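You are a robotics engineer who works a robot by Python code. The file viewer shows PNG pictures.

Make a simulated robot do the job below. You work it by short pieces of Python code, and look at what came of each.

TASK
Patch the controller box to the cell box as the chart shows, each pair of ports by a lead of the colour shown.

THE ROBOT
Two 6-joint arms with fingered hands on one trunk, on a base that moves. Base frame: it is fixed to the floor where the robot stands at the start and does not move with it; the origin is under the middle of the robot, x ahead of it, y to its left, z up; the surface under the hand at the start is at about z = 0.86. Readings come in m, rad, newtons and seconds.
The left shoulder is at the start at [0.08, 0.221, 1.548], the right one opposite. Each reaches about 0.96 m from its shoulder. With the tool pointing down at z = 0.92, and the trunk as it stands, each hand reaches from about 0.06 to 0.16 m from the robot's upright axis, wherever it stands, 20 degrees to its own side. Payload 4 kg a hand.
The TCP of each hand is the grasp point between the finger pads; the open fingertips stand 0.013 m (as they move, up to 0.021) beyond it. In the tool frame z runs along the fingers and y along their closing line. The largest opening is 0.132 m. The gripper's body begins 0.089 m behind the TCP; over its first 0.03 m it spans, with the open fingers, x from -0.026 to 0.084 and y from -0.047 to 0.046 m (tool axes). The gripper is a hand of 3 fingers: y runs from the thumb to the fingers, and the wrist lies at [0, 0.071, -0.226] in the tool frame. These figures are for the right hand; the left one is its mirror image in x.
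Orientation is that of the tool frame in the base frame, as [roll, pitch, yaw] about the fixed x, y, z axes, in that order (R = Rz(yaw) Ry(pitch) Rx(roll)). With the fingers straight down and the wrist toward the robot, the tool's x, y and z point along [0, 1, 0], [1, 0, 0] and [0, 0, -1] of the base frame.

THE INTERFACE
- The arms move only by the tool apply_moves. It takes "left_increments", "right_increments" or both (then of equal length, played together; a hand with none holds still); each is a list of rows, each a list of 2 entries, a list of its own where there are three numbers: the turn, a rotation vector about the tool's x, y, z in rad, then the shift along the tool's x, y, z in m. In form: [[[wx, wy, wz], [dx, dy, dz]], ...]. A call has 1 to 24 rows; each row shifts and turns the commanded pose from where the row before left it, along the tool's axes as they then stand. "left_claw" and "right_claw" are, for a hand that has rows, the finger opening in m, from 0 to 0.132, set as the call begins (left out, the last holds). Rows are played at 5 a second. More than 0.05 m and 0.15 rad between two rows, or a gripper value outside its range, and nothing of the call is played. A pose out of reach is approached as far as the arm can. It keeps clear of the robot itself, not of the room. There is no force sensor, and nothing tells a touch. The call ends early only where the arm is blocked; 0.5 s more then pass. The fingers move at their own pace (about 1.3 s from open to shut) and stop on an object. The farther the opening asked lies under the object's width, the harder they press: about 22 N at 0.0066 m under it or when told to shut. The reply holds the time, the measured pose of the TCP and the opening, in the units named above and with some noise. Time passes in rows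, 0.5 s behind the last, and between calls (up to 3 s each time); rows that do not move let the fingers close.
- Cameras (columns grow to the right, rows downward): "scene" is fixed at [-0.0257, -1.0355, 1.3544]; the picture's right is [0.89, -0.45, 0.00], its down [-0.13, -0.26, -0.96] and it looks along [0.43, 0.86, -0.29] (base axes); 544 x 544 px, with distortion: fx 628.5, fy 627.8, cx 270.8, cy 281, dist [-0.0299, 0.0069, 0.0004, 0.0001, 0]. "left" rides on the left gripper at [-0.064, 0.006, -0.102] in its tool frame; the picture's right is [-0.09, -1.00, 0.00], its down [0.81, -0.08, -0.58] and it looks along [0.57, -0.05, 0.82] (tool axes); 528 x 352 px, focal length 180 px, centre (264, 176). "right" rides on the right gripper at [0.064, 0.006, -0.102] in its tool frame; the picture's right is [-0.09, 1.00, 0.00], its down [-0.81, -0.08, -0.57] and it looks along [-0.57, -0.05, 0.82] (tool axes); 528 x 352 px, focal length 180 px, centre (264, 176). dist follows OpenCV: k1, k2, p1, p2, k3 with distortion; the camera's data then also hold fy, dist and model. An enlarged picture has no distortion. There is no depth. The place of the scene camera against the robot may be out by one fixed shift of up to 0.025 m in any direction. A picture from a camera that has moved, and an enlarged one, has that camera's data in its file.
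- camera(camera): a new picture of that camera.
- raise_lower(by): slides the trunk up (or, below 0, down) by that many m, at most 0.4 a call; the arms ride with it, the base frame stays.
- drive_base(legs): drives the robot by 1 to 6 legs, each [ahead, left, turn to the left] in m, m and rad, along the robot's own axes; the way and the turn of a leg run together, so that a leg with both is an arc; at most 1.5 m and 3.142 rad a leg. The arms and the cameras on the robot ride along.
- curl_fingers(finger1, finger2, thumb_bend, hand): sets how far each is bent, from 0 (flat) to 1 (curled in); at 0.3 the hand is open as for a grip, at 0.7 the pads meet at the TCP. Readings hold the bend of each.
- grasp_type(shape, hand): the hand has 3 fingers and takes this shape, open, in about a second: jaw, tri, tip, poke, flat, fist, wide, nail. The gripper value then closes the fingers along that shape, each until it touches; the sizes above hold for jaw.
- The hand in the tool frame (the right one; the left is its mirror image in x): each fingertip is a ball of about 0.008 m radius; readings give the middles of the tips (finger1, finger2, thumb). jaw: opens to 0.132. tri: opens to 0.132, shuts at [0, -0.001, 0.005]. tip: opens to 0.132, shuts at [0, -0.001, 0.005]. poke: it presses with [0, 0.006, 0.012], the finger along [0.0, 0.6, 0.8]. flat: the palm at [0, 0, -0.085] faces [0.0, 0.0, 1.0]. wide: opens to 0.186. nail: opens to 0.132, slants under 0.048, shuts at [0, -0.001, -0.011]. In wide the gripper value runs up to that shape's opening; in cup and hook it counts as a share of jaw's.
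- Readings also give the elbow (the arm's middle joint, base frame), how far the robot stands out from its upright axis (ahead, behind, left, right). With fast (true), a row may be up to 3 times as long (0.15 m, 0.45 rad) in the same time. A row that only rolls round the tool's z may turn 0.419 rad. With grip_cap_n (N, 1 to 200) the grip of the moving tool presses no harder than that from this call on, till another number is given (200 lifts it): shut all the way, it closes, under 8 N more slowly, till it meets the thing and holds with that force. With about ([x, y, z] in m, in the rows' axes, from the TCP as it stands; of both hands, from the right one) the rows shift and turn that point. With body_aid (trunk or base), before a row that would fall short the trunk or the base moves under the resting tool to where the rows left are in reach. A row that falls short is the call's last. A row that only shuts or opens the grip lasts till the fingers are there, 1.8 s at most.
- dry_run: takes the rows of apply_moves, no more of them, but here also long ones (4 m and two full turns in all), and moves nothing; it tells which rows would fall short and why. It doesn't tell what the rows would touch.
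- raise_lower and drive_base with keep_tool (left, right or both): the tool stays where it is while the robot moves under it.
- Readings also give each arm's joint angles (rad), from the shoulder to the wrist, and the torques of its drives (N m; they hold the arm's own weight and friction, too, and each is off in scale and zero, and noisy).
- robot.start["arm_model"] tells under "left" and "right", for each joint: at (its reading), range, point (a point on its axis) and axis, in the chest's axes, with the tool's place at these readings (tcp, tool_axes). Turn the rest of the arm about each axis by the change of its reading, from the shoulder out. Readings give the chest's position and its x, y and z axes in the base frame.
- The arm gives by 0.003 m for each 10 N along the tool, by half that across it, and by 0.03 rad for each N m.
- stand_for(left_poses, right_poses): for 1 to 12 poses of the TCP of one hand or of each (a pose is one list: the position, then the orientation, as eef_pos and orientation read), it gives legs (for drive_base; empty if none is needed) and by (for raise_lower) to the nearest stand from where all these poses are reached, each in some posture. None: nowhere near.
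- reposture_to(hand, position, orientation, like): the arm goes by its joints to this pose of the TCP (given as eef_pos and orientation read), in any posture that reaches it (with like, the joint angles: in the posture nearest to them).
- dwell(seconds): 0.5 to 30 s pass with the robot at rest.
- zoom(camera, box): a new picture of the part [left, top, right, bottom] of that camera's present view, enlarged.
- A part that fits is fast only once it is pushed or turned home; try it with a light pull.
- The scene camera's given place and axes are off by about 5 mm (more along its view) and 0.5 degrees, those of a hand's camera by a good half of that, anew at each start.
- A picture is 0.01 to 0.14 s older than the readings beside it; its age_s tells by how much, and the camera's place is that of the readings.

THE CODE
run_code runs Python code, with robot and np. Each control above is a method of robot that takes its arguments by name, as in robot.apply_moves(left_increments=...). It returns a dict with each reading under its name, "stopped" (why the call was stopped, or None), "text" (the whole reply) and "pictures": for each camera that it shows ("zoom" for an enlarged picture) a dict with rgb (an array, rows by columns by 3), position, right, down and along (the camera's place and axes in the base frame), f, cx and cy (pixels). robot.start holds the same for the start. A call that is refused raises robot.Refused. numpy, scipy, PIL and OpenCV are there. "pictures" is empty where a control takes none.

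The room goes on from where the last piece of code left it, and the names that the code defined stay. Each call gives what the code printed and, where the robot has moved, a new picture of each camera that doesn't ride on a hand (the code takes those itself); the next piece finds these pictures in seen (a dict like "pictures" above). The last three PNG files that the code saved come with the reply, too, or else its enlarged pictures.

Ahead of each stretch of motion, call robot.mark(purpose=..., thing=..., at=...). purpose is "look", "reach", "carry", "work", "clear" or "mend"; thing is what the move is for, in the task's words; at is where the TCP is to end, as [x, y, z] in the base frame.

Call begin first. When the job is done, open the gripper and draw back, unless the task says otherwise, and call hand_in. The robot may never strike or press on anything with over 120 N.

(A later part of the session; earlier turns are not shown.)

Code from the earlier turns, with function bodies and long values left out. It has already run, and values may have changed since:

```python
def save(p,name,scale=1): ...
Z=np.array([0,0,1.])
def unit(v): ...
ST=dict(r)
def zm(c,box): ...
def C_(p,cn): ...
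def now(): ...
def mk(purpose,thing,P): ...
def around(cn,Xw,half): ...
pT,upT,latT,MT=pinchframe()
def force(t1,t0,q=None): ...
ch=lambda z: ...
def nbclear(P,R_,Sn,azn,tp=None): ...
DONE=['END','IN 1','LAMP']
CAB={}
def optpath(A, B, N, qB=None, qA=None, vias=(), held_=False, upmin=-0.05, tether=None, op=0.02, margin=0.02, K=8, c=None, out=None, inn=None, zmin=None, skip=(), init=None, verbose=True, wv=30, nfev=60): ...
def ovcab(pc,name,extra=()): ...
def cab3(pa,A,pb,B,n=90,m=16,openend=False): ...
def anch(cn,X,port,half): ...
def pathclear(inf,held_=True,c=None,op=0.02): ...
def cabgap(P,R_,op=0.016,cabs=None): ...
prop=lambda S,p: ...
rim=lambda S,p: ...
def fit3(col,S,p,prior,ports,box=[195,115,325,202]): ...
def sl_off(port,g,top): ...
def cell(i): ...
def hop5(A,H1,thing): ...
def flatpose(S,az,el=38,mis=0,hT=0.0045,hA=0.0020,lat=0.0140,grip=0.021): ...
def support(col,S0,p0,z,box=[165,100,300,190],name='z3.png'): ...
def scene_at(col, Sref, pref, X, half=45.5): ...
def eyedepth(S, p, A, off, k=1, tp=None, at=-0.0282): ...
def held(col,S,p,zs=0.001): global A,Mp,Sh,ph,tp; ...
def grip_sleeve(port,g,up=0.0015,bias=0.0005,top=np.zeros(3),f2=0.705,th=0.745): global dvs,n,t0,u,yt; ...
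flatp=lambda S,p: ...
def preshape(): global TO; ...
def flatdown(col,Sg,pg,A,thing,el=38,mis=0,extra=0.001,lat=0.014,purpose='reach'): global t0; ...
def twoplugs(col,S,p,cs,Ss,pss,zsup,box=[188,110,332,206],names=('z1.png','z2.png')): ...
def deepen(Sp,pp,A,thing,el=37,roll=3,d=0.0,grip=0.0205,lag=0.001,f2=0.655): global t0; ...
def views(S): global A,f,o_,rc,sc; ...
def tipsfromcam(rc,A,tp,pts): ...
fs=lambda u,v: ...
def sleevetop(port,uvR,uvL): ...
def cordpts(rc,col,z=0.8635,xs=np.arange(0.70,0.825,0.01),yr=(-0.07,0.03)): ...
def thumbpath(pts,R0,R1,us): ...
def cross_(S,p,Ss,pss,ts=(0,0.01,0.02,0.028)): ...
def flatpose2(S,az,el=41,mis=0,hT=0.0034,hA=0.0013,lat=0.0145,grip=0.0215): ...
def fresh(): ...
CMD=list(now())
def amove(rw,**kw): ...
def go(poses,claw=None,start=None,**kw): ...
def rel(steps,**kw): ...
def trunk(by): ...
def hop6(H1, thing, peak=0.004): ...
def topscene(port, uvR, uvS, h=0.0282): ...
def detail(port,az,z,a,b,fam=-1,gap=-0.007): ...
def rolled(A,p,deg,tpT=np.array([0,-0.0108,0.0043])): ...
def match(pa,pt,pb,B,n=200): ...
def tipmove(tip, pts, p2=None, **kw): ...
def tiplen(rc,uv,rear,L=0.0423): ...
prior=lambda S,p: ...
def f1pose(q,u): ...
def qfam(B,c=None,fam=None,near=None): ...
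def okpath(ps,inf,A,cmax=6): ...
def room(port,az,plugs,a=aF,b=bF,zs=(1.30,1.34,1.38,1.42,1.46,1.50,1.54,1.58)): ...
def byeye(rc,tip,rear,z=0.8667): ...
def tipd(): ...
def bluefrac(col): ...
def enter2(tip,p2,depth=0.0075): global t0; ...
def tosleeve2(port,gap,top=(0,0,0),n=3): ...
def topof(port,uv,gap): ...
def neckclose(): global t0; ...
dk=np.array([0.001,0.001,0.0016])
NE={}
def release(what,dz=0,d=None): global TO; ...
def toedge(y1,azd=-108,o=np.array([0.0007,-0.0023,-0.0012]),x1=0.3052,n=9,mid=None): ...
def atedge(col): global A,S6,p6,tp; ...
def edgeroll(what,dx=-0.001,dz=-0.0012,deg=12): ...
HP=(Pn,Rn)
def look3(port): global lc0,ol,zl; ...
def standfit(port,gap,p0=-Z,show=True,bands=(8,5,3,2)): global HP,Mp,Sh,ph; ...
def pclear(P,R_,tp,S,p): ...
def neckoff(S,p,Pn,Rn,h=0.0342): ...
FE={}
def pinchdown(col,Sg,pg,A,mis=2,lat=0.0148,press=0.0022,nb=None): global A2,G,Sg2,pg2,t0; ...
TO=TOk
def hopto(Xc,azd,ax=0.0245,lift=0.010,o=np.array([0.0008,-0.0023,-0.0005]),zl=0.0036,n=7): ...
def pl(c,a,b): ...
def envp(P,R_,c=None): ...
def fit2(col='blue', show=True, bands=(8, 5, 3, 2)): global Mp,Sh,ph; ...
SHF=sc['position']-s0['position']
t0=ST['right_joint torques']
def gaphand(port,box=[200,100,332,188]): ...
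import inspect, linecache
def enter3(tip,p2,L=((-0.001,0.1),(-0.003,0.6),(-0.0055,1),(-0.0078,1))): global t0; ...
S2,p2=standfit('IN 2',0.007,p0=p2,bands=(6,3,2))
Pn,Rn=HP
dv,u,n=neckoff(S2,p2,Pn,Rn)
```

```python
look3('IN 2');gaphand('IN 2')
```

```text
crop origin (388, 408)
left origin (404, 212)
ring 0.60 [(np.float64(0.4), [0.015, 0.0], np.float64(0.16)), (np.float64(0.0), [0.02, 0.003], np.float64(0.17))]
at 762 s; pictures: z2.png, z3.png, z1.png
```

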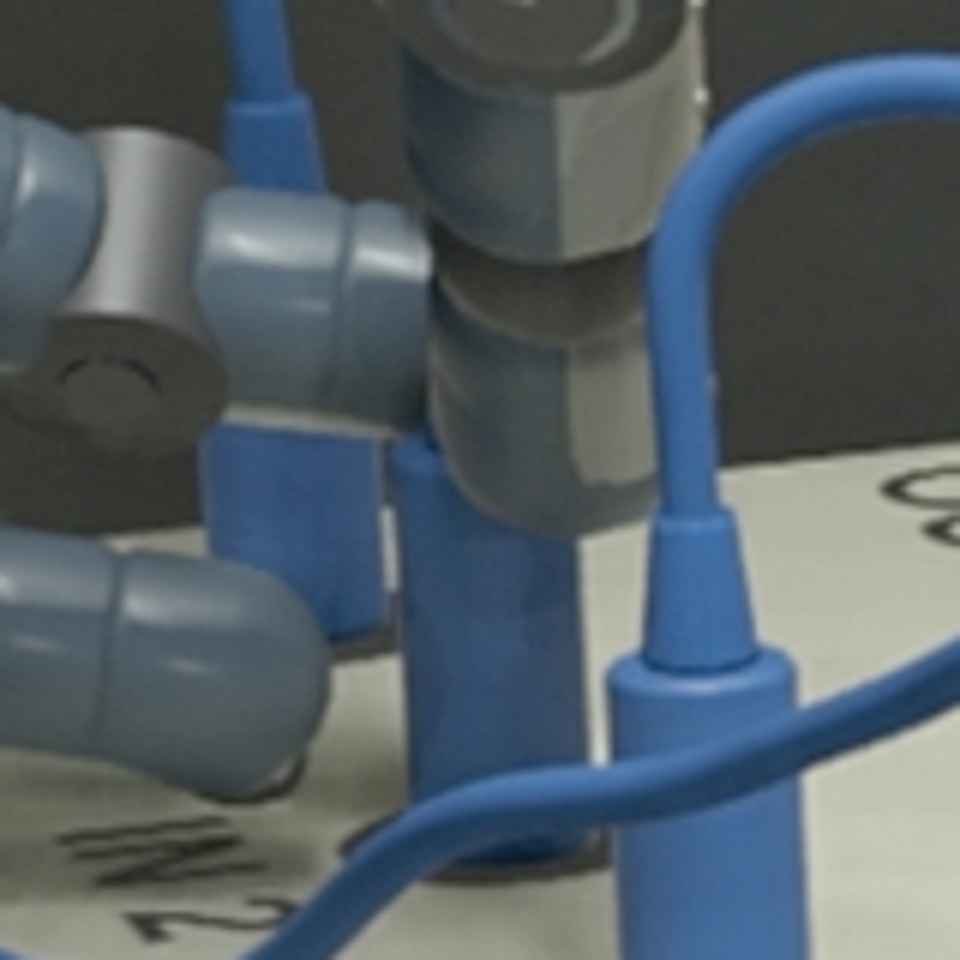

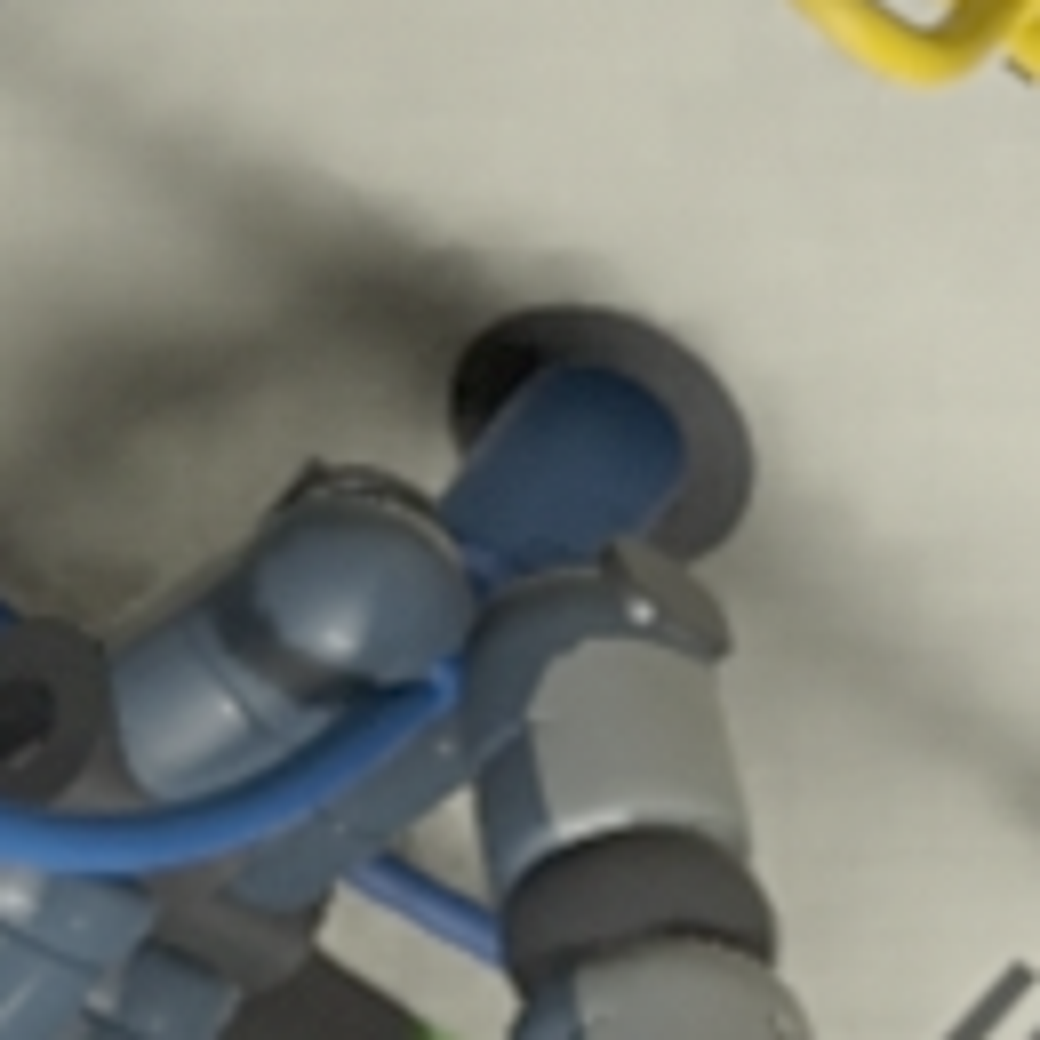

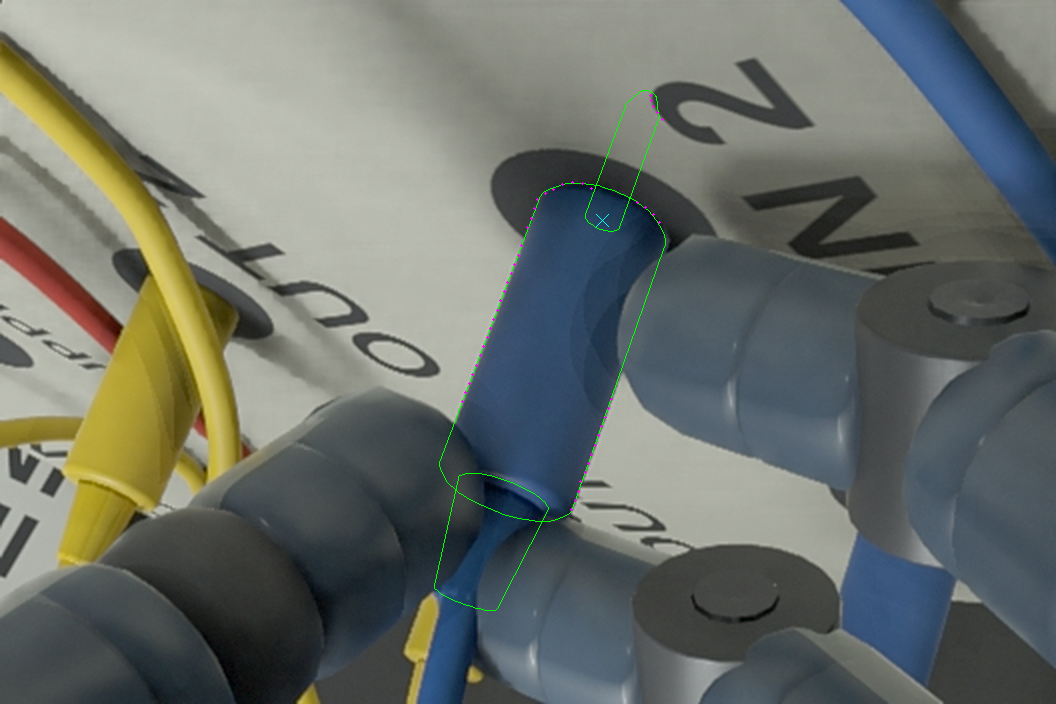

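```python
mk('work','blue plug in IN 2 (light pull)',CMD[0]+Z*0.0115);rel([[0,0,0.004],[0,0,0.004],[0,0,0.0035]]);print(force(ST['right_joint torques'],t0))
```

```text
t 763.0 None moved [ 2.146  -2.1246  0.7165] asked [ 0.   0.  11.5] to CMD [ 1.7 -1.  -3.5] [[0.0121, 0.0207, 0.0056], [-0.0126, 0.0059, 0.0062], [0.0002, -0.0047, 0.0035]] [0.62, 0.7, 0.7]
[0.0915 1.9304 1.7711]
at 763 s; pictures: scene, 3179_zoom.png, 3181_zoom.png, 3182_zoom.png
```

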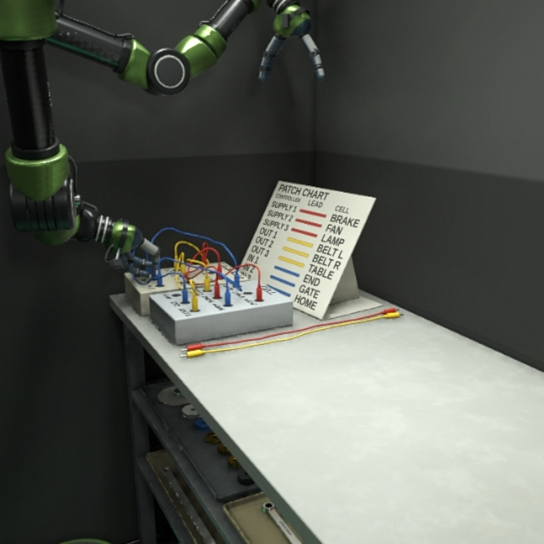

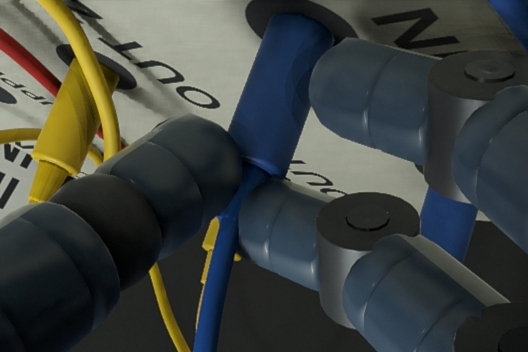

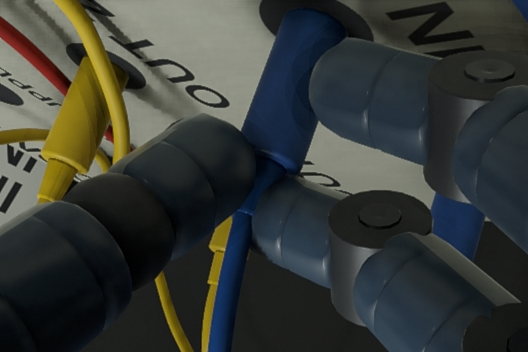

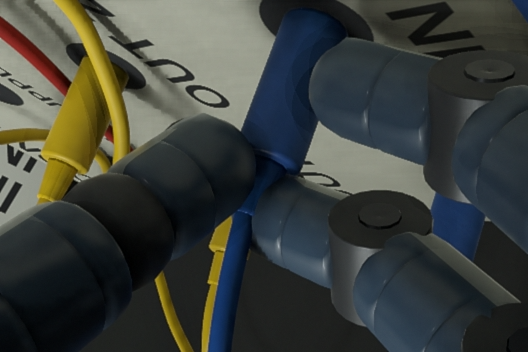

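```python
gaphand('IN 2');X=np.array([0.46,0.27,0.94]);sc=anch('scene',X,'TABLE',75);save(sc,'z2.png',2);lc=anch('left',X,'TABLE',66);save(lc,'z3.png',2)
```

```text
ring 0.62 [(np.float64(-0.3), [0.001, -0.012], np.float64(0.13)), (np.float64(-0.2), [0.001, -0.013], np.float64(0.13))]
scene ring 1.0
left ring 1.0
at 763 s; pictures: z1.png, z2.png, z3.png
```

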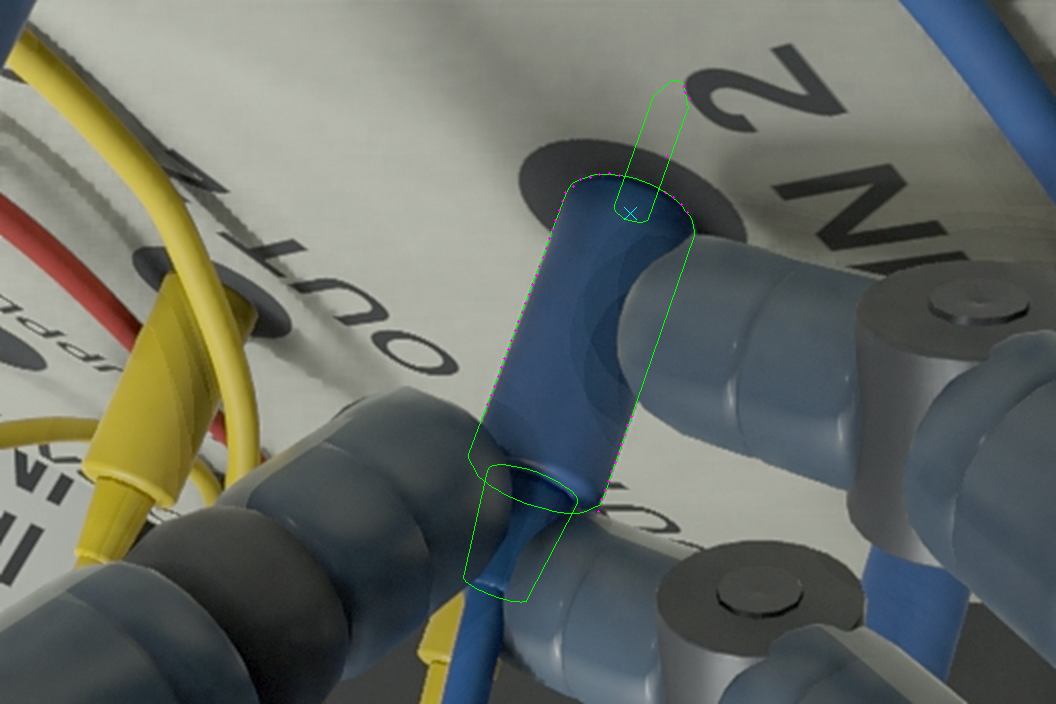

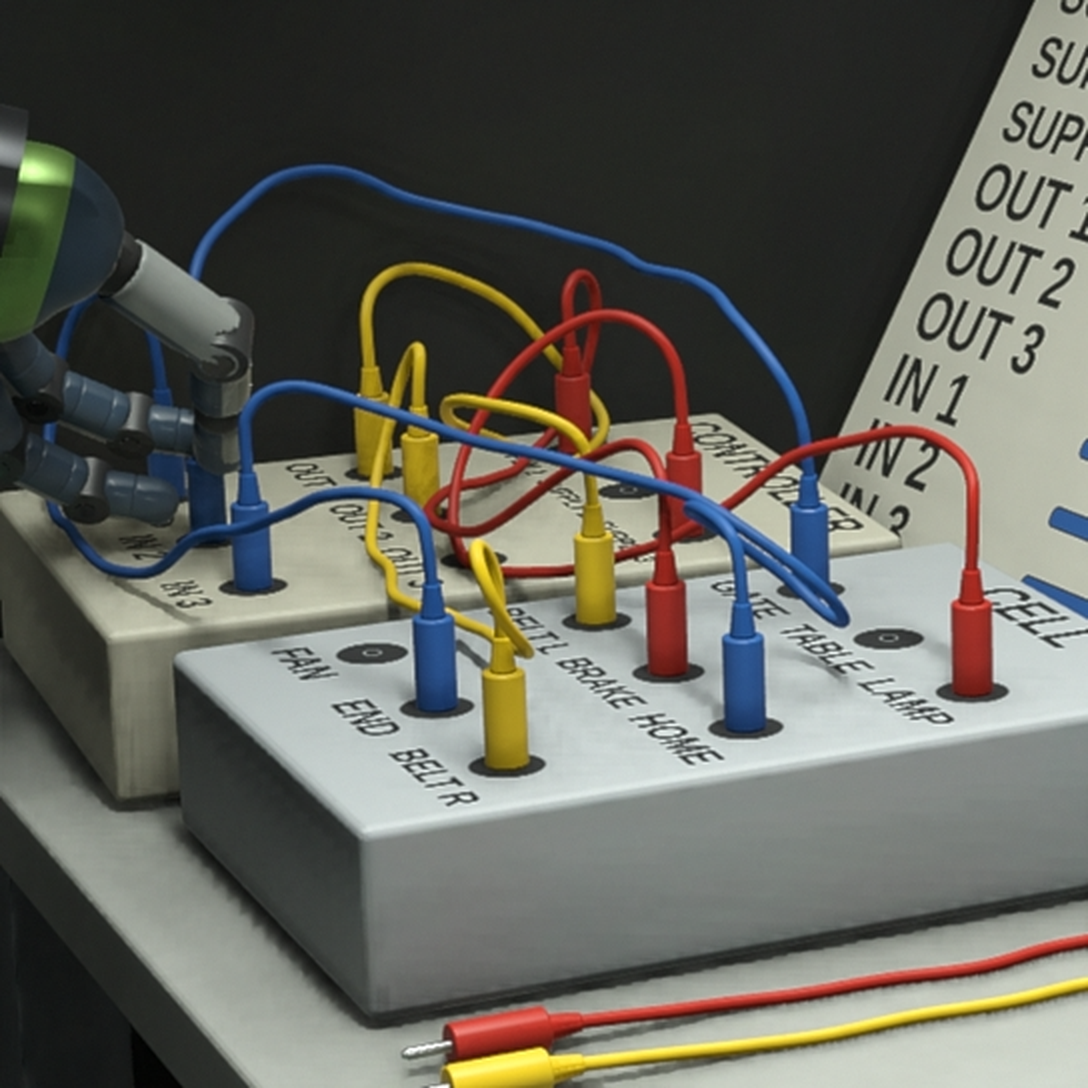

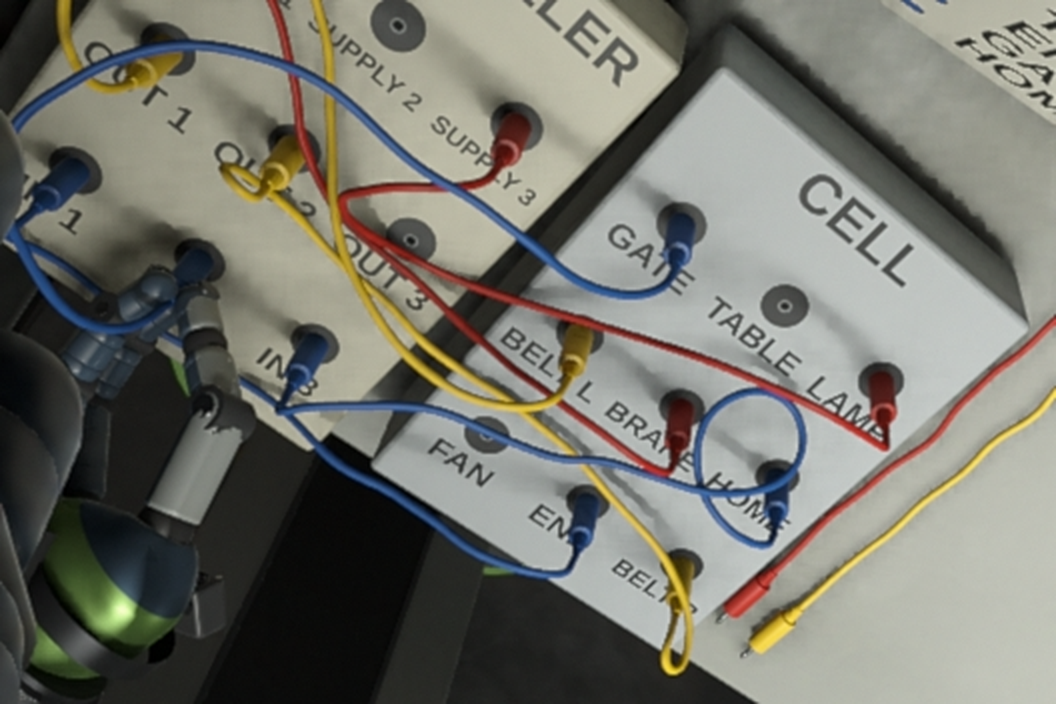

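```python
DONE.append('IN 2')
ks=[k for k in linecache.cache if k.startswith('code')]
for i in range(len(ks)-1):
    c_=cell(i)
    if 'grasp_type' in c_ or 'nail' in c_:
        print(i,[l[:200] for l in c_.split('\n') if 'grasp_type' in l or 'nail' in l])
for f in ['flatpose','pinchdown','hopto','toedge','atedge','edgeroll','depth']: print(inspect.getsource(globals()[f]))
```

```text
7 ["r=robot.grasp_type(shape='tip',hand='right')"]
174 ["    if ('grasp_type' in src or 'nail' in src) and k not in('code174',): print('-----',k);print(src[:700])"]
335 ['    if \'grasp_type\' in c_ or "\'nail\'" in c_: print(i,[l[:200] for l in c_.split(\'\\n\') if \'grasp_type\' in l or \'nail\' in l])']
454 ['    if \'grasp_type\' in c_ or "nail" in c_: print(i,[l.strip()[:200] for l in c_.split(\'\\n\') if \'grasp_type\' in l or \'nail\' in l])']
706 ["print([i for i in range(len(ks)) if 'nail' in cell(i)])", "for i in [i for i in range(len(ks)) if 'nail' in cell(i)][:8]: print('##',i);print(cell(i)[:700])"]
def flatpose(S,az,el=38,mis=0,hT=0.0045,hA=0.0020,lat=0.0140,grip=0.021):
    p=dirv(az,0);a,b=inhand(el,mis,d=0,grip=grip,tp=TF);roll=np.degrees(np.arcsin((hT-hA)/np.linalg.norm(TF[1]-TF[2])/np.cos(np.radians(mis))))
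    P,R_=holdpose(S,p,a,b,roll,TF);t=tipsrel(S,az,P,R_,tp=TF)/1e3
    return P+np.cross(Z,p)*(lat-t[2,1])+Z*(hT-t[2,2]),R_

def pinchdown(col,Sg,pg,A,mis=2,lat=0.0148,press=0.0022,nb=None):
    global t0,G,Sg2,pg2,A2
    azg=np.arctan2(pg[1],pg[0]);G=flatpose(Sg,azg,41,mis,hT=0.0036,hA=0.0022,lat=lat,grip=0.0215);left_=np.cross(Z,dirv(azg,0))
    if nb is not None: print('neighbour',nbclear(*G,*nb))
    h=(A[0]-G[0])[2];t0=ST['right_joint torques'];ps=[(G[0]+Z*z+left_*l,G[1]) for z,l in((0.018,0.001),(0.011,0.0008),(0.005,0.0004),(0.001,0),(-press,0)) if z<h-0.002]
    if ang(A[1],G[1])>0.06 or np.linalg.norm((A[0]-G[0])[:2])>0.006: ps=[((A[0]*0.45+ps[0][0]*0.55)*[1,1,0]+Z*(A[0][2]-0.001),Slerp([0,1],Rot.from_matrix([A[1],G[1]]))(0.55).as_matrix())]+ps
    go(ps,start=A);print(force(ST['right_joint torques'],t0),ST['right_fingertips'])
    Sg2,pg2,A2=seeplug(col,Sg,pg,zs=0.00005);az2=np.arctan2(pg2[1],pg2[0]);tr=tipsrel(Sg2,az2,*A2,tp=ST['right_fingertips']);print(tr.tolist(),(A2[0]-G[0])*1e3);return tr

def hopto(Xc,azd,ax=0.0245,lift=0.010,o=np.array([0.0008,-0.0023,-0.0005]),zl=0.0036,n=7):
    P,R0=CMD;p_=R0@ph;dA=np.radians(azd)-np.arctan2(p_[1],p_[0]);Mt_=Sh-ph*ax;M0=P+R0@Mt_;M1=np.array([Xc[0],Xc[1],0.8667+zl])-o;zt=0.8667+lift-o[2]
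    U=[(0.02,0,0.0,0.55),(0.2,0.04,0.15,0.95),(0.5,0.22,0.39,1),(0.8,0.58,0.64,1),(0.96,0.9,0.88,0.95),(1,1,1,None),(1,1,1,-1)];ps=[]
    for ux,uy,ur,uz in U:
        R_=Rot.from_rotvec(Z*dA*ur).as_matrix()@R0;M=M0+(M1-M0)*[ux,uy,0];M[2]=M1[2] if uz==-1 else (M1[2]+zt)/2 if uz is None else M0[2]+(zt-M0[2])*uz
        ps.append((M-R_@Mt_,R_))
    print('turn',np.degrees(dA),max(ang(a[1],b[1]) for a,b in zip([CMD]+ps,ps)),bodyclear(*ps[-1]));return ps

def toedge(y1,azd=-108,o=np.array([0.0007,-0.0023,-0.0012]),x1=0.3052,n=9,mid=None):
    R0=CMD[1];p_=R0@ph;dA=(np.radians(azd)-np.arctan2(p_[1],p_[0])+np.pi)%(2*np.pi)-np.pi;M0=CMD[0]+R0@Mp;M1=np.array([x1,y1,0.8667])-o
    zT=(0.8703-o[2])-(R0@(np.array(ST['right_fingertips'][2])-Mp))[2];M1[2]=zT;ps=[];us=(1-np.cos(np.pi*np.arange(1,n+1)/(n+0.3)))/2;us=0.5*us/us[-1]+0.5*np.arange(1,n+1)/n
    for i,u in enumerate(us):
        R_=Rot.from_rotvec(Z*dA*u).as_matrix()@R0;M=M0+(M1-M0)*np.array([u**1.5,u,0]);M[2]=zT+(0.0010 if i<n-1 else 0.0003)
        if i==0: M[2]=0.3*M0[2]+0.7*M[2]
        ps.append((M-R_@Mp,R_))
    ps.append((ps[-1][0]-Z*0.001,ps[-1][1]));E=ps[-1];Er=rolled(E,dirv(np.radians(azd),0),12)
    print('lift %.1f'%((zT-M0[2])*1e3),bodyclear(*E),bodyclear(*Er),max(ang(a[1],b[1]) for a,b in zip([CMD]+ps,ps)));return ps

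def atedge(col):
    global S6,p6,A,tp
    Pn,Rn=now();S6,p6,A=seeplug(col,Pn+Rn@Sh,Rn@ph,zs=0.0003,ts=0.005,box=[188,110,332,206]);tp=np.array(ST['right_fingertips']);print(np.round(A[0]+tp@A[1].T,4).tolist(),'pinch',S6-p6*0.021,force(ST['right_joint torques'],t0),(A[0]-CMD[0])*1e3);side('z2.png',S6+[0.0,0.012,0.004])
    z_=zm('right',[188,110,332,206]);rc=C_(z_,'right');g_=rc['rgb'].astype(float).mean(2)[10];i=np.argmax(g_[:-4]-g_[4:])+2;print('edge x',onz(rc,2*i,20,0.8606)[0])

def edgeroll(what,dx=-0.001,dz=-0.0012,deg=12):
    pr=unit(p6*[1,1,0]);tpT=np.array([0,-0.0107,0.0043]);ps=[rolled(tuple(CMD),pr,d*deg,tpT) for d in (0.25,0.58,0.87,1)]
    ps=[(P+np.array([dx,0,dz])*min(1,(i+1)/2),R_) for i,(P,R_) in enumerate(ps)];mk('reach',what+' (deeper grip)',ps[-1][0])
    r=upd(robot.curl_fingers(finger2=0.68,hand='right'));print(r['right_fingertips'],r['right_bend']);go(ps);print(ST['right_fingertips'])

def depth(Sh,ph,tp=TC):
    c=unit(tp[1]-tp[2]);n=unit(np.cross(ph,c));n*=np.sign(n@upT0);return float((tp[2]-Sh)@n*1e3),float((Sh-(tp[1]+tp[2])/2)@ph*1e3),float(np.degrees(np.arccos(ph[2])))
at 763 s; pictures: none, as the robot has not moved
```

```python
print(CMD[1][:,2],ST['chest position'])
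release('blue plug in IN 2',0)
```

```text
[ 0.6539  0.2538 -0.7127] [0.005, 0.1701, 1.5391]
[[0.0121, 0.0207, 0.0056], [-0.0123, 0.0207, 0.006], [0.0001, -0.0108, 0.0038]]
t 765.2 None moved [-26.7443  -8.0836  30.3454] asked [-27.159   -7.6387  31.0391] to CMD [ 1.6 -0.8 -2.9] [[0.0121, 0.0207, 0.0056], [-0.0123, 0.0207, 0.006], [0.0001, -0.0108, 0.0038]] [0.62, 0.62, 0.69]
at 765 s; pictures: scene, 3191_zoom.png, 3193_zoom.png, 3194_zoom.png
```

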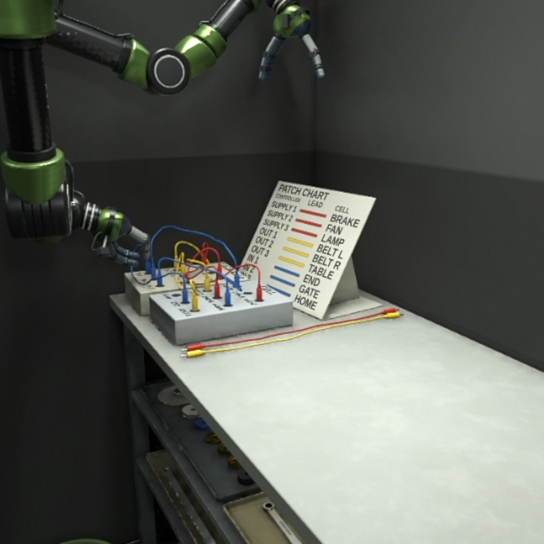

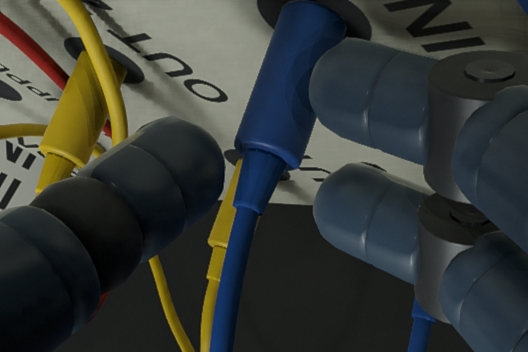

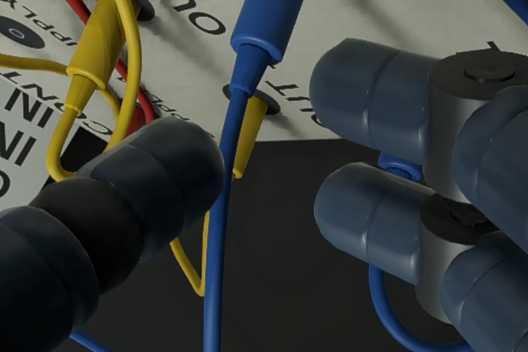

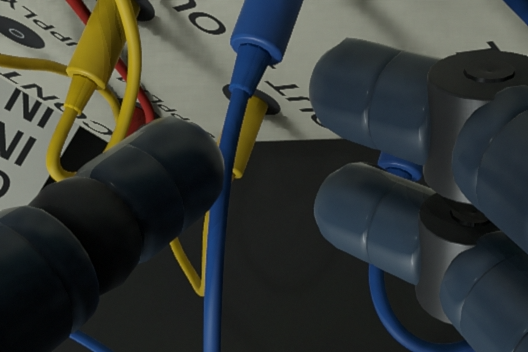

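```python
X=np.array([0.46,0.33,0.97]);sc=anch('scene',X,'TABLE',75);ovcab(sc,'z2.png');lc=anch('left',X,'TABLE',70);ovcab(lc,'z3.png');save(zm('right',[130,60,398,239]),'z1.png',2);print(list(CAB))
```

```text
scene ring 1.0
left ring 1.0
['red8', 'blue1', 'yel6', 'y5', 'r4', 'b3']
at 765 s; pictures: z2.png, z3.png, z1.png
```

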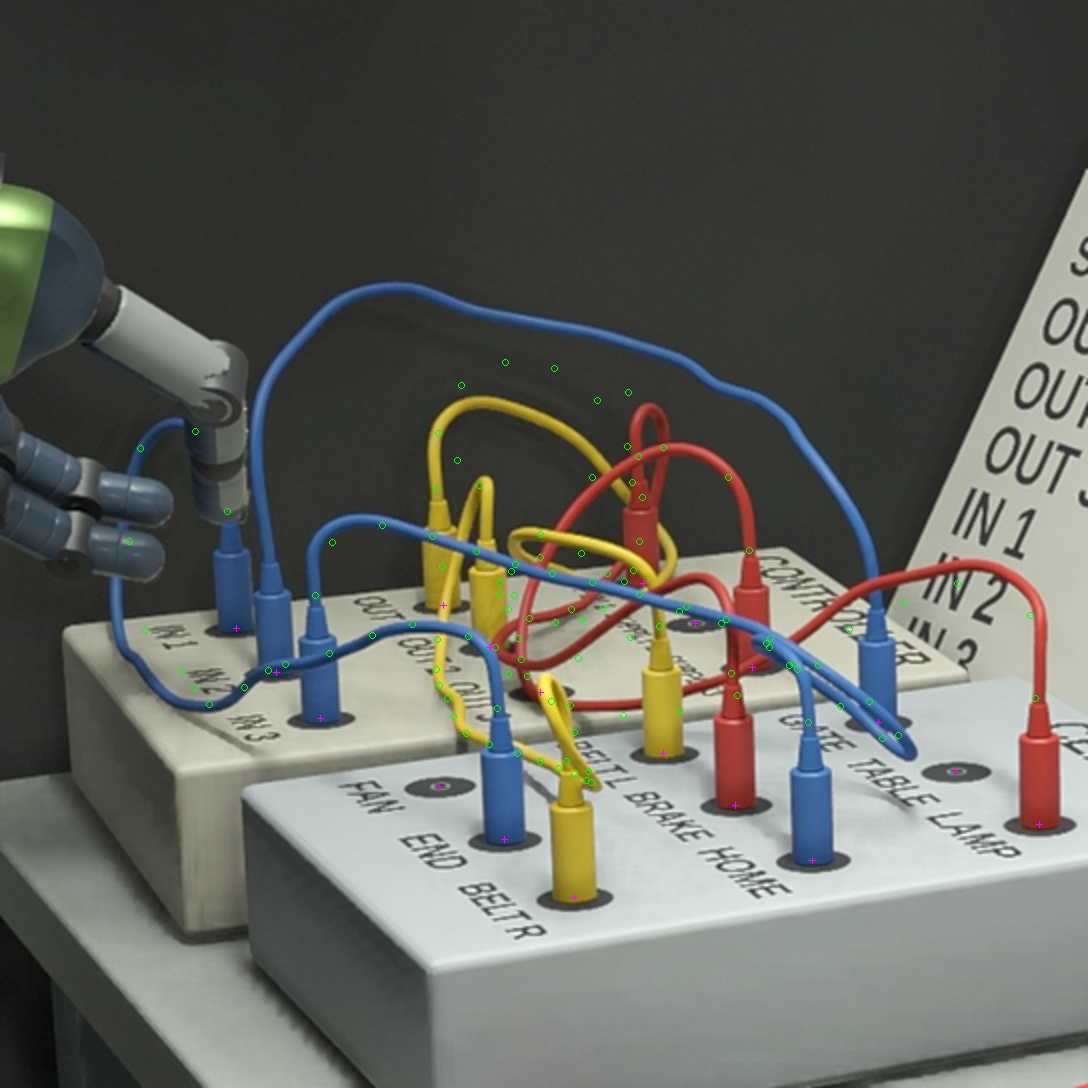

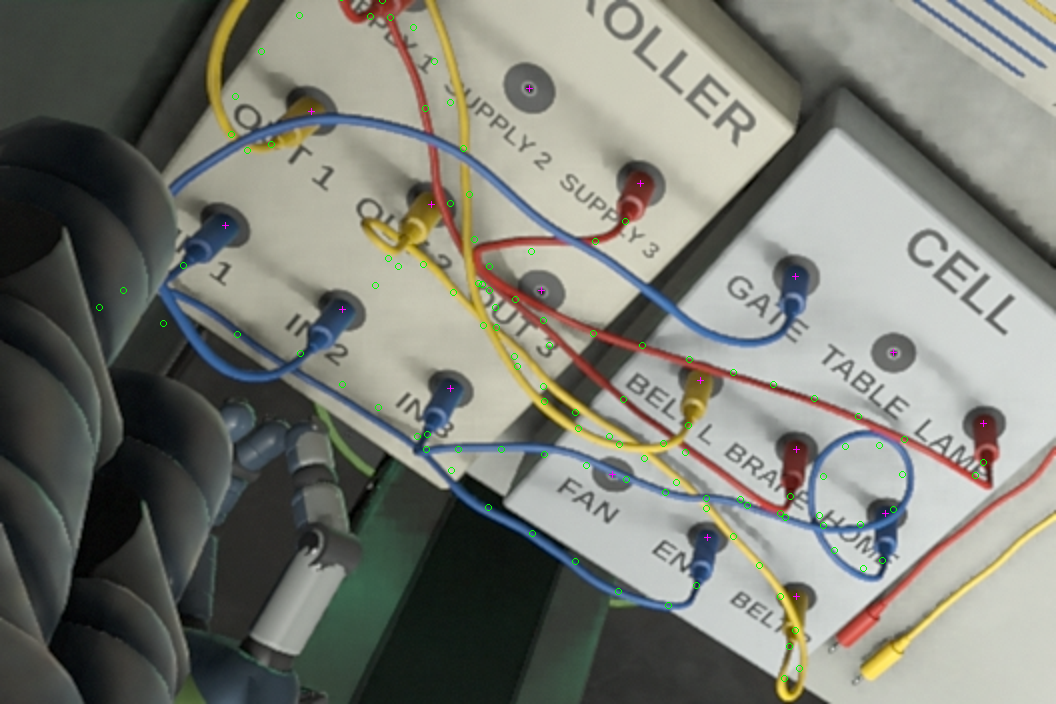

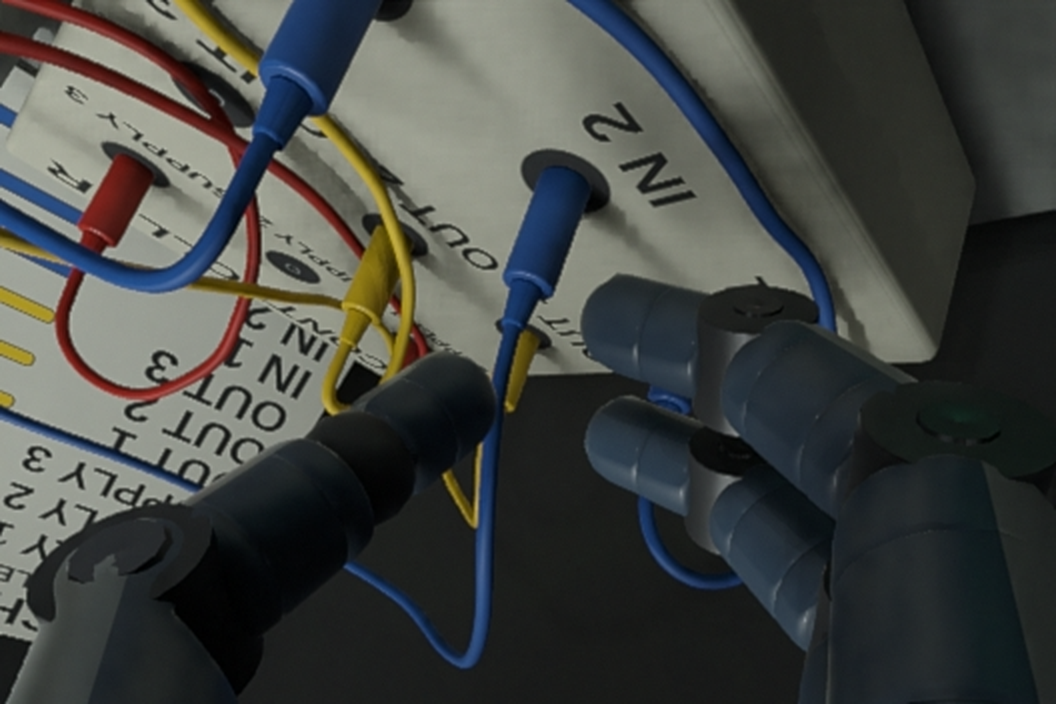

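```python
Ps=[(270,565),(262,500),(257,430),(270,375),(310,325),(355,295),(400,288),(450,303),(520,322),(600,335),(670,355),(715,383),(760,397),(795,430),(835,490),(865,550),(876,605)]
Pl=[(308,355),(285,373),(245,378),(205,358),(175,315),(155,260),(160,215),(180,186),(230,147),(290,123),(350,120),(420,133),(470,155),(520,200),(570,240),(630,277),(680,320),(730,342),(770,338),(790,315)]
CAB['b2']=cab3(sc,Ps,lc,Pl,m=22);print(np.round(CAB['b2'],3).tolist())
zf=around('scene',np.array([0.81,0.05,0.867]),45.5);scf=C_(zf,'scene');save(zf,'z1.png',2)
zn=around('scene',np.array([0.40,0.03,0.867]),60);scn=C_(zn,'scene');save(zn,'z2.png',2)
print(FE,NE,dk)
idx=[i for i in range(len(ks)) if "FE['" in cell(i) or 'FE[' in cell(i)];print(idx)
```

```text
miss 0.9 mm, length 0.423
[[0.387, 0.4, 0.959], [0.388, 0.404, 0.979], [0.39, 0.413, 0.997], [0.398, 0.425, 1.01], [0.41, 0.44, 1.018], [0.424, 0.451, 1.025], [0.442, 0.46, 1.03], [0.461, 0.466, 1.029], [0.48, 0.463, 1.023], [0.498, 0.456, 1.018], [0.514, 0.444, 1.015], [0.526, 0.429, 1.012], [0.535, 0.411, 1.01], [0.537, 0.391, 1.008], [0.536, 0.371, 1.009], [0.537, 0.351, 1.01], [0.538, 0.331, 1.009], [0.537, 0.311, 1.008], [0.535, 0.291, 1.004], [0.537, 0.273, 0.995], [0.54, 0.26, 0.98], [0.543, 0.254, 0.961]]
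{'b2': (array([0.8551, 0.0093, 0.8667]), np.float64(0.02872979745447395)), 'y1': (array([0.855 , 0.0387, 0.8667]), np.float64(0.002094463566324836)), 'r0': (array([0.8618, 0.068 , 0.8667]), np.float64(0.008330787838137923))} {'b3': (array([ 0.3418, -0.0229,  0.8666]), np.float64(-3.025697885260902)), 'b2': (array([ 0.3023, -0.0139,  0.8666]), np.float64(-2.8104932212538865)), 'y1': (array([0.3431, 0.038 , 0.8666]), np.float64(-3.1395257089604898)), 'r0': (array([0.3536, 0.0666, 0.8666]), np.float64(-3.140178517734774))} [0.001  0.001  0.0016]
[694, 698, 699, 700, 709, 711, 712, 716, 717, 727]
at 765 s; pictures: z1.png, z2.png
```

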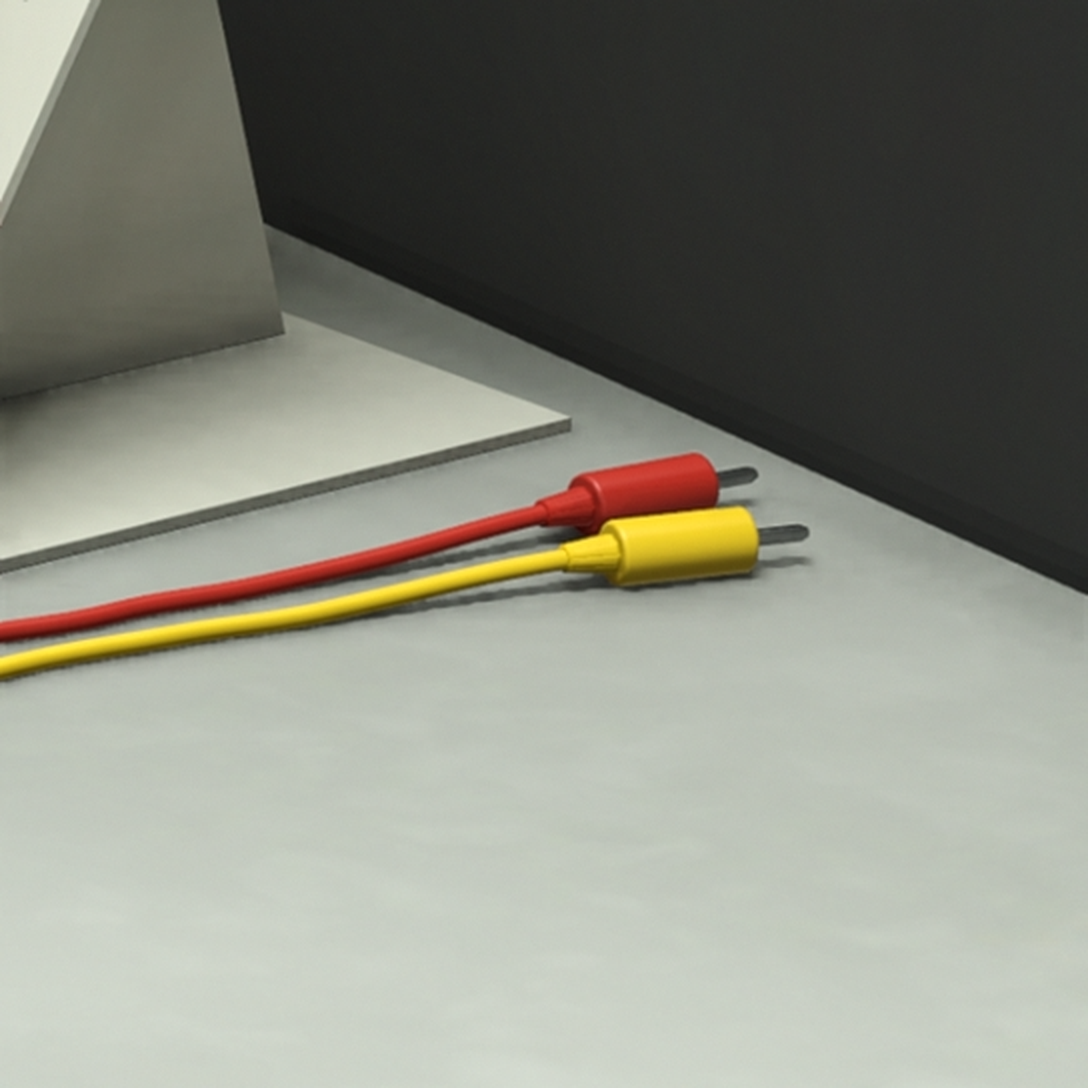

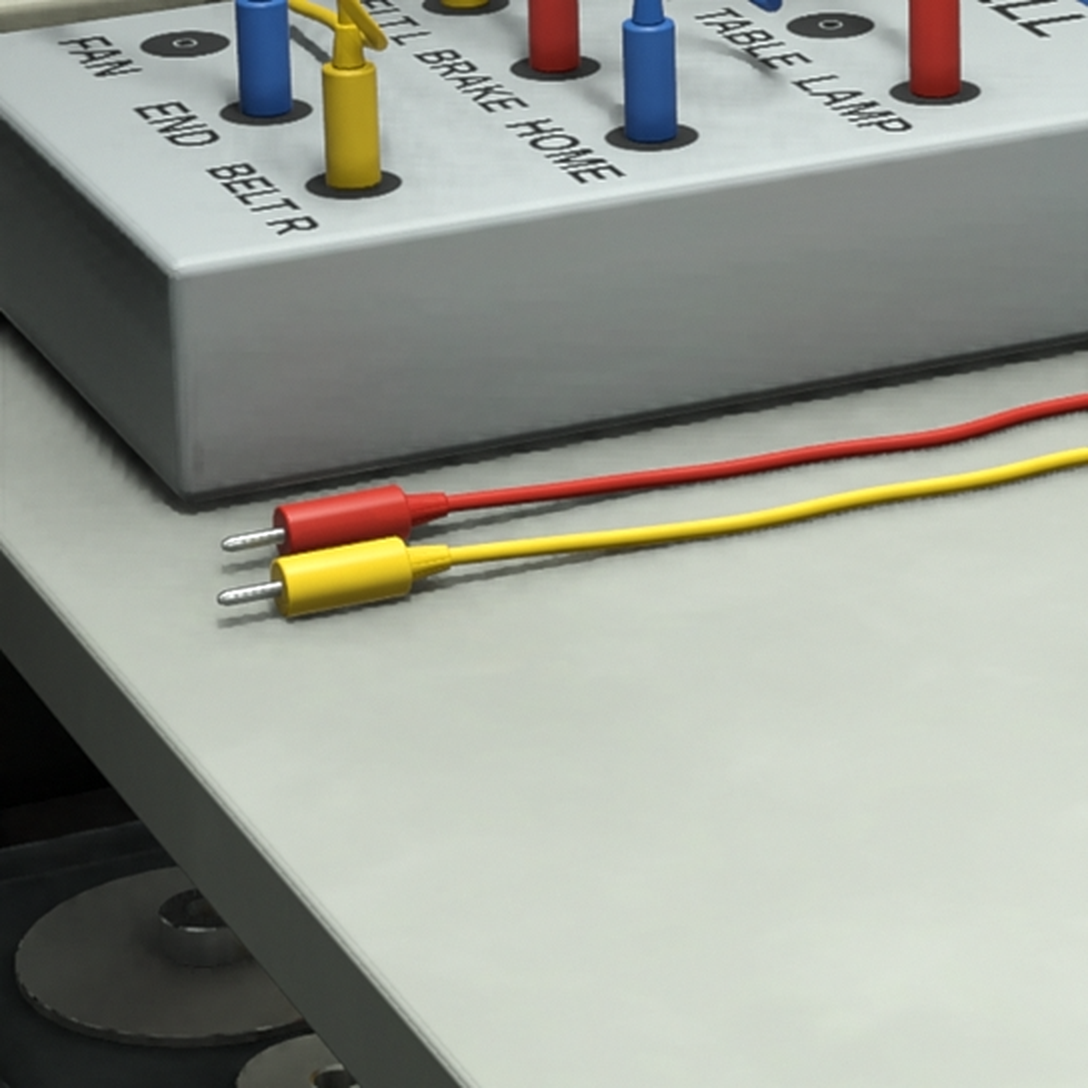

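```python
for nm,t_,r_ in[('y1',(808,531),(565,557)),('r0',(757,473),(540,513))]:
    S_,p_,L=byeye(scf,t_,r_,0.865);print(nm,np.round(S_+dk,4),round(np.degrees(np.arctan2(p_[1],p_[0])),1),round(L,4),FE[nm])
print(SHF)
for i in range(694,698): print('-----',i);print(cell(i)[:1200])
```

```text
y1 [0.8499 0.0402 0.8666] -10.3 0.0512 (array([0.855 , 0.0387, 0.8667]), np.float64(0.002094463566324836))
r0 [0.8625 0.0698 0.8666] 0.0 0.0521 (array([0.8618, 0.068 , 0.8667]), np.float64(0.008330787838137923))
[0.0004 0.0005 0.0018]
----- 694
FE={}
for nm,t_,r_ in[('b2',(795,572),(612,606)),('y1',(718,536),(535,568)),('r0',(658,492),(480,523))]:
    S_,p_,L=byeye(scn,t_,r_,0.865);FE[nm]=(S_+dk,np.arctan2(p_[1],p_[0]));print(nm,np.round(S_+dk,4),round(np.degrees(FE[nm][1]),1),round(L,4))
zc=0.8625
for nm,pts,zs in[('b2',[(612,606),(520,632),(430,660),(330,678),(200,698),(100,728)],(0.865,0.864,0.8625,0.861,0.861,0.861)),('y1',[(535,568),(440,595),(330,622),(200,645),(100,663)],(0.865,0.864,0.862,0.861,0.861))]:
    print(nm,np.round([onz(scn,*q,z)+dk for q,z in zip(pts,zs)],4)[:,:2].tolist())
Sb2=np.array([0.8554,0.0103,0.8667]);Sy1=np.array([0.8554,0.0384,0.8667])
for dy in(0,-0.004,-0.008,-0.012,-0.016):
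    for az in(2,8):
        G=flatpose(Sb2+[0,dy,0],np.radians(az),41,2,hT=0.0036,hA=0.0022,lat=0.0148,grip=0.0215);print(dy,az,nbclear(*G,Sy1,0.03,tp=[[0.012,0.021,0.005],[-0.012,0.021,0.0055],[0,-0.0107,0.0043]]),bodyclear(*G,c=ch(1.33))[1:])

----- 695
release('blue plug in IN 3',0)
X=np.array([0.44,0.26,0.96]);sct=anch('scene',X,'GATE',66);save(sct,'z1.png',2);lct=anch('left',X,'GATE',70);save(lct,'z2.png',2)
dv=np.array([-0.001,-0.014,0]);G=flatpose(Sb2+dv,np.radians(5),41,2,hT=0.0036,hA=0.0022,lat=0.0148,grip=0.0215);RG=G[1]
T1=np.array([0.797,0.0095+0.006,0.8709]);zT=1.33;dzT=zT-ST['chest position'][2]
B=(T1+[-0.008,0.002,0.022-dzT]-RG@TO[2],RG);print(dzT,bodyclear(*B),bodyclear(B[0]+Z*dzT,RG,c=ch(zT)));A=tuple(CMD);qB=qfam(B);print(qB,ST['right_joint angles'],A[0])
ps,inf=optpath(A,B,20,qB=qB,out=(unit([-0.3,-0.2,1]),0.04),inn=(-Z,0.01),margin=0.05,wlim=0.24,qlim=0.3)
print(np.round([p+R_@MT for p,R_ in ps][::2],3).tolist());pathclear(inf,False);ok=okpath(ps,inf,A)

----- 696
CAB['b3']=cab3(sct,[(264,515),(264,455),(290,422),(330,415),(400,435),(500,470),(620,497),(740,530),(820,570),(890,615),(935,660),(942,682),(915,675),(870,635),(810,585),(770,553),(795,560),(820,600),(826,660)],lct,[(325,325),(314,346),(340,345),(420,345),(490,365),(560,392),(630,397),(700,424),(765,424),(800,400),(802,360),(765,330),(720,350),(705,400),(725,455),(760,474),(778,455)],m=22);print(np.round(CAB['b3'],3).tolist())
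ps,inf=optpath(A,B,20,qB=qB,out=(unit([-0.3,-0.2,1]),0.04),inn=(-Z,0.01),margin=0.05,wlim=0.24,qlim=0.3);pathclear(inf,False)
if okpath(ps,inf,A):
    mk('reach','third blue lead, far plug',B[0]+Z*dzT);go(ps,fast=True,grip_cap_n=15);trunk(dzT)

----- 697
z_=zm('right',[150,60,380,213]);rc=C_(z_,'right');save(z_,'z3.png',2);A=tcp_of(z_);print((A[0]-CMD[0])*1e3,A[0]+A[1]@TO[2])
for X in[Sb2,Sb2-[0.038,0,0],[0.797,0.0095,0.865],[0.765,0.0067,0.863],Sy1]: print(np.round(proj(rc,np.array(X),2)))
at 765 s; pictures: none, as the robot has not moved
```

```python
Sy=np.array([0.852,0.039,0.8667]);FE['r0']=(np.array([0.862,0.0688,0.8667]),0.0)
for dy in(0,-0.004,-0.008,-0.012):
    for az in(-10,-3,4):
        G=flatpose(Sy+[0,dy,0],np.radians(az),41,2,hT=0.0036,hA=0.0022,lat=0.0148,grip=0.0215);print(dy,az,nbclear(*G,*FE['r0']),envp(*G,ch(1.33)),envp(*G,ch(1.36)))
dv=np.array([-0.001,-0.012,0]);G=flatpose(Sy+dv,np.radians(2),41,2,hT=0.0036,hA=0.0022,lat=0.0148,grip=0.0215);RG=G[1]
T1=np.array([0.795,0.047+0.006,0.8709]);zT=1.33;dzT=zT-ST['chest position'][2]
B=(T1+[-0.008,0.002,0.022-dzT]-RG@TO[2],RG);print(dzT,envp(*B),envp(B[0]+Z*dzT,RG,ch(zT)),envp(T1-RG@TO[2],RG,ch(zT)),[envp(B[0]+Z*dzT*k,RG,ch(1.539+dzT*k)) for k in(0.25,0.5,0.75)]);A=tuple(CMD);qB=qfam(B);print(qB,ST['right_joint angles'],A[0])
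ps,inf=optpath(A,B,22,qB=qB,out=(unit([-0.5,-0.3,1]),0.04),inn=(-Z,0.01),margin=0.05,wlim=0.24,qlim=0.3)
print(np.round([p+R_@MT for p,R_ in ps][::2],3).tolist());pathclear(inf,False);ok=okpath(ps,inf,A)
```

```text
0 -10 [31.5, -6.2] (0.87, 1.02, 'chart -5 (6) back 49') (0.88, 0.92, 'chart -5 (6) back 49')
0 -3 [33.7, -3.7] (0.79, 0.98, 'chart 8 (6) back 48') (0.84, 0.88, 'chart 8 (6) back 48')
0 4 [35.7, -1.8] (0.71, 0.92, 'chart 23 (6) back 48') (0.77, 0.81, 'chart 23 (6) back 48')
-0.004 -10 [35.5, -4.6] (0.87, 1.02, 'chart -1 (6) back 49') (0.88, 0.92, 'chart -1 (6) back 49')
-0.004 -3 [37.7, -2.2] (0.78, 0.98, 'chart 12 (6) back 48') (0.84, 0.88, 'chart 12 (6) back 48')
-0.004 4 [39.6, 0.7] (0.7, 0.92, 'chart 26 (6) back 48') (0.77, 0.81, 'chart 27 (6) back 48')
-0.008 -10 [39.5, -2.3] (0.86, 1.02, 'chart 2 (6) back 49') (0.89, 0.92, 'chart 2 (6) back 49')
-0.008 -3 [41.7, 0.1] (0.78, 0.98, 'chart 16 (6) back 48') (0.84, 0.88, 'chart 16 (6) back 48')
-0.008 4 [43.6, 3.4] (0.7, 0.92, 'chart 30 (6) back 48') (0.77, 0.81, 'chart 31 (6) back 48')
-0.012 -10 [43.4, -0.3] (0.86, 1.02, 'chart 6 (6) back 49') (0.89, 0.92, 'chart 6 (6) back 49')
-0.012 -3 [45.7, 2.4] (0.77, 0.98, 'chart 20 (6) back 48') (0.84, 0.88, 'chart 20 (6) back 48')
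-0.012 4 [47.6, 6.1] (0.69, 0.92, 'chart 34 (6) back 48') (0.77, 0.81, 'chart 34 (6) back 48')
-0.20919999999999983 (0.6, 1.26, 'chart 34 (2) back 90') (0.6, 1.25, 'chart 11 (16) back 90') (0.66, 1.15, 'chart 14 (16) back 82') [(0.6, 1.25, 'chart 24 (13) back 90'), (0.6, 1.25, 'chart 17 (13) back 90'), (0.6, 1.25, 'chart 18 (5) back 90')]
[-0.0128  0.5366  0.      1.2579  0.696  -1.4065  0.7549] [-1.388, 0.145, 0.0, 1.375, -1.276, -1.595, -0.853] [0.3565 0.3882 0.9882]
{'cost': 0.92, 'pen': {'len': 0.16, 'rot': 0.29, 'q': 0.1, 'acc': 0.18, 'qacc': 0.15, 'out': 0.02}, 'clear': {'plugs': 0.029, 'cables': 0.036}, 'wmax': 0.189, 'vmax': 0.04}
[[0.359, 0.393, 0.996], [0.346, 0.384, 1.025], [0.352, 0.367, 1.05], [0.381, 0.338, 1.069], [0.429, 0.301, 1.078], [0.486, 0.258, 1.082], [0.548, 0.212, 1.085], [0.61, 0.164, 1.086], [0.673, 0.118, 1.088], [0.722, 0.079, 1.092], [0.774, 0.049, 1.097]]
plugs [12, 19, 29, 40, 47, 52, 57, 63, 73, 85, 73, 70, 79, 82, 90, 89, 99, 99, 99, 99, 99, 99, 99]
cables [22, 26, 36, 49, 58, 63, 66, 67, 70, 73, 74, 79, 78, 82, 81, 88, 99, 99, 99, 99, 99, 99, 99]
right 22 rows; far: [] min margin 0.15 max step 0.12 end q [-0.01  0.54  0.    1.26  0.7  -1.41  0.75]
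right clear {'table': (0.11, 0, 0), 'back': (0.091, 21, 0), 'left': (0.087, 0, 10), 'cell': (0.111, 0, 2), 'ctrl': (0.05, 0, 0), 'chart': (0.035, 21, 2)}
every row is in reach
at 765 s; pictures: scene
```

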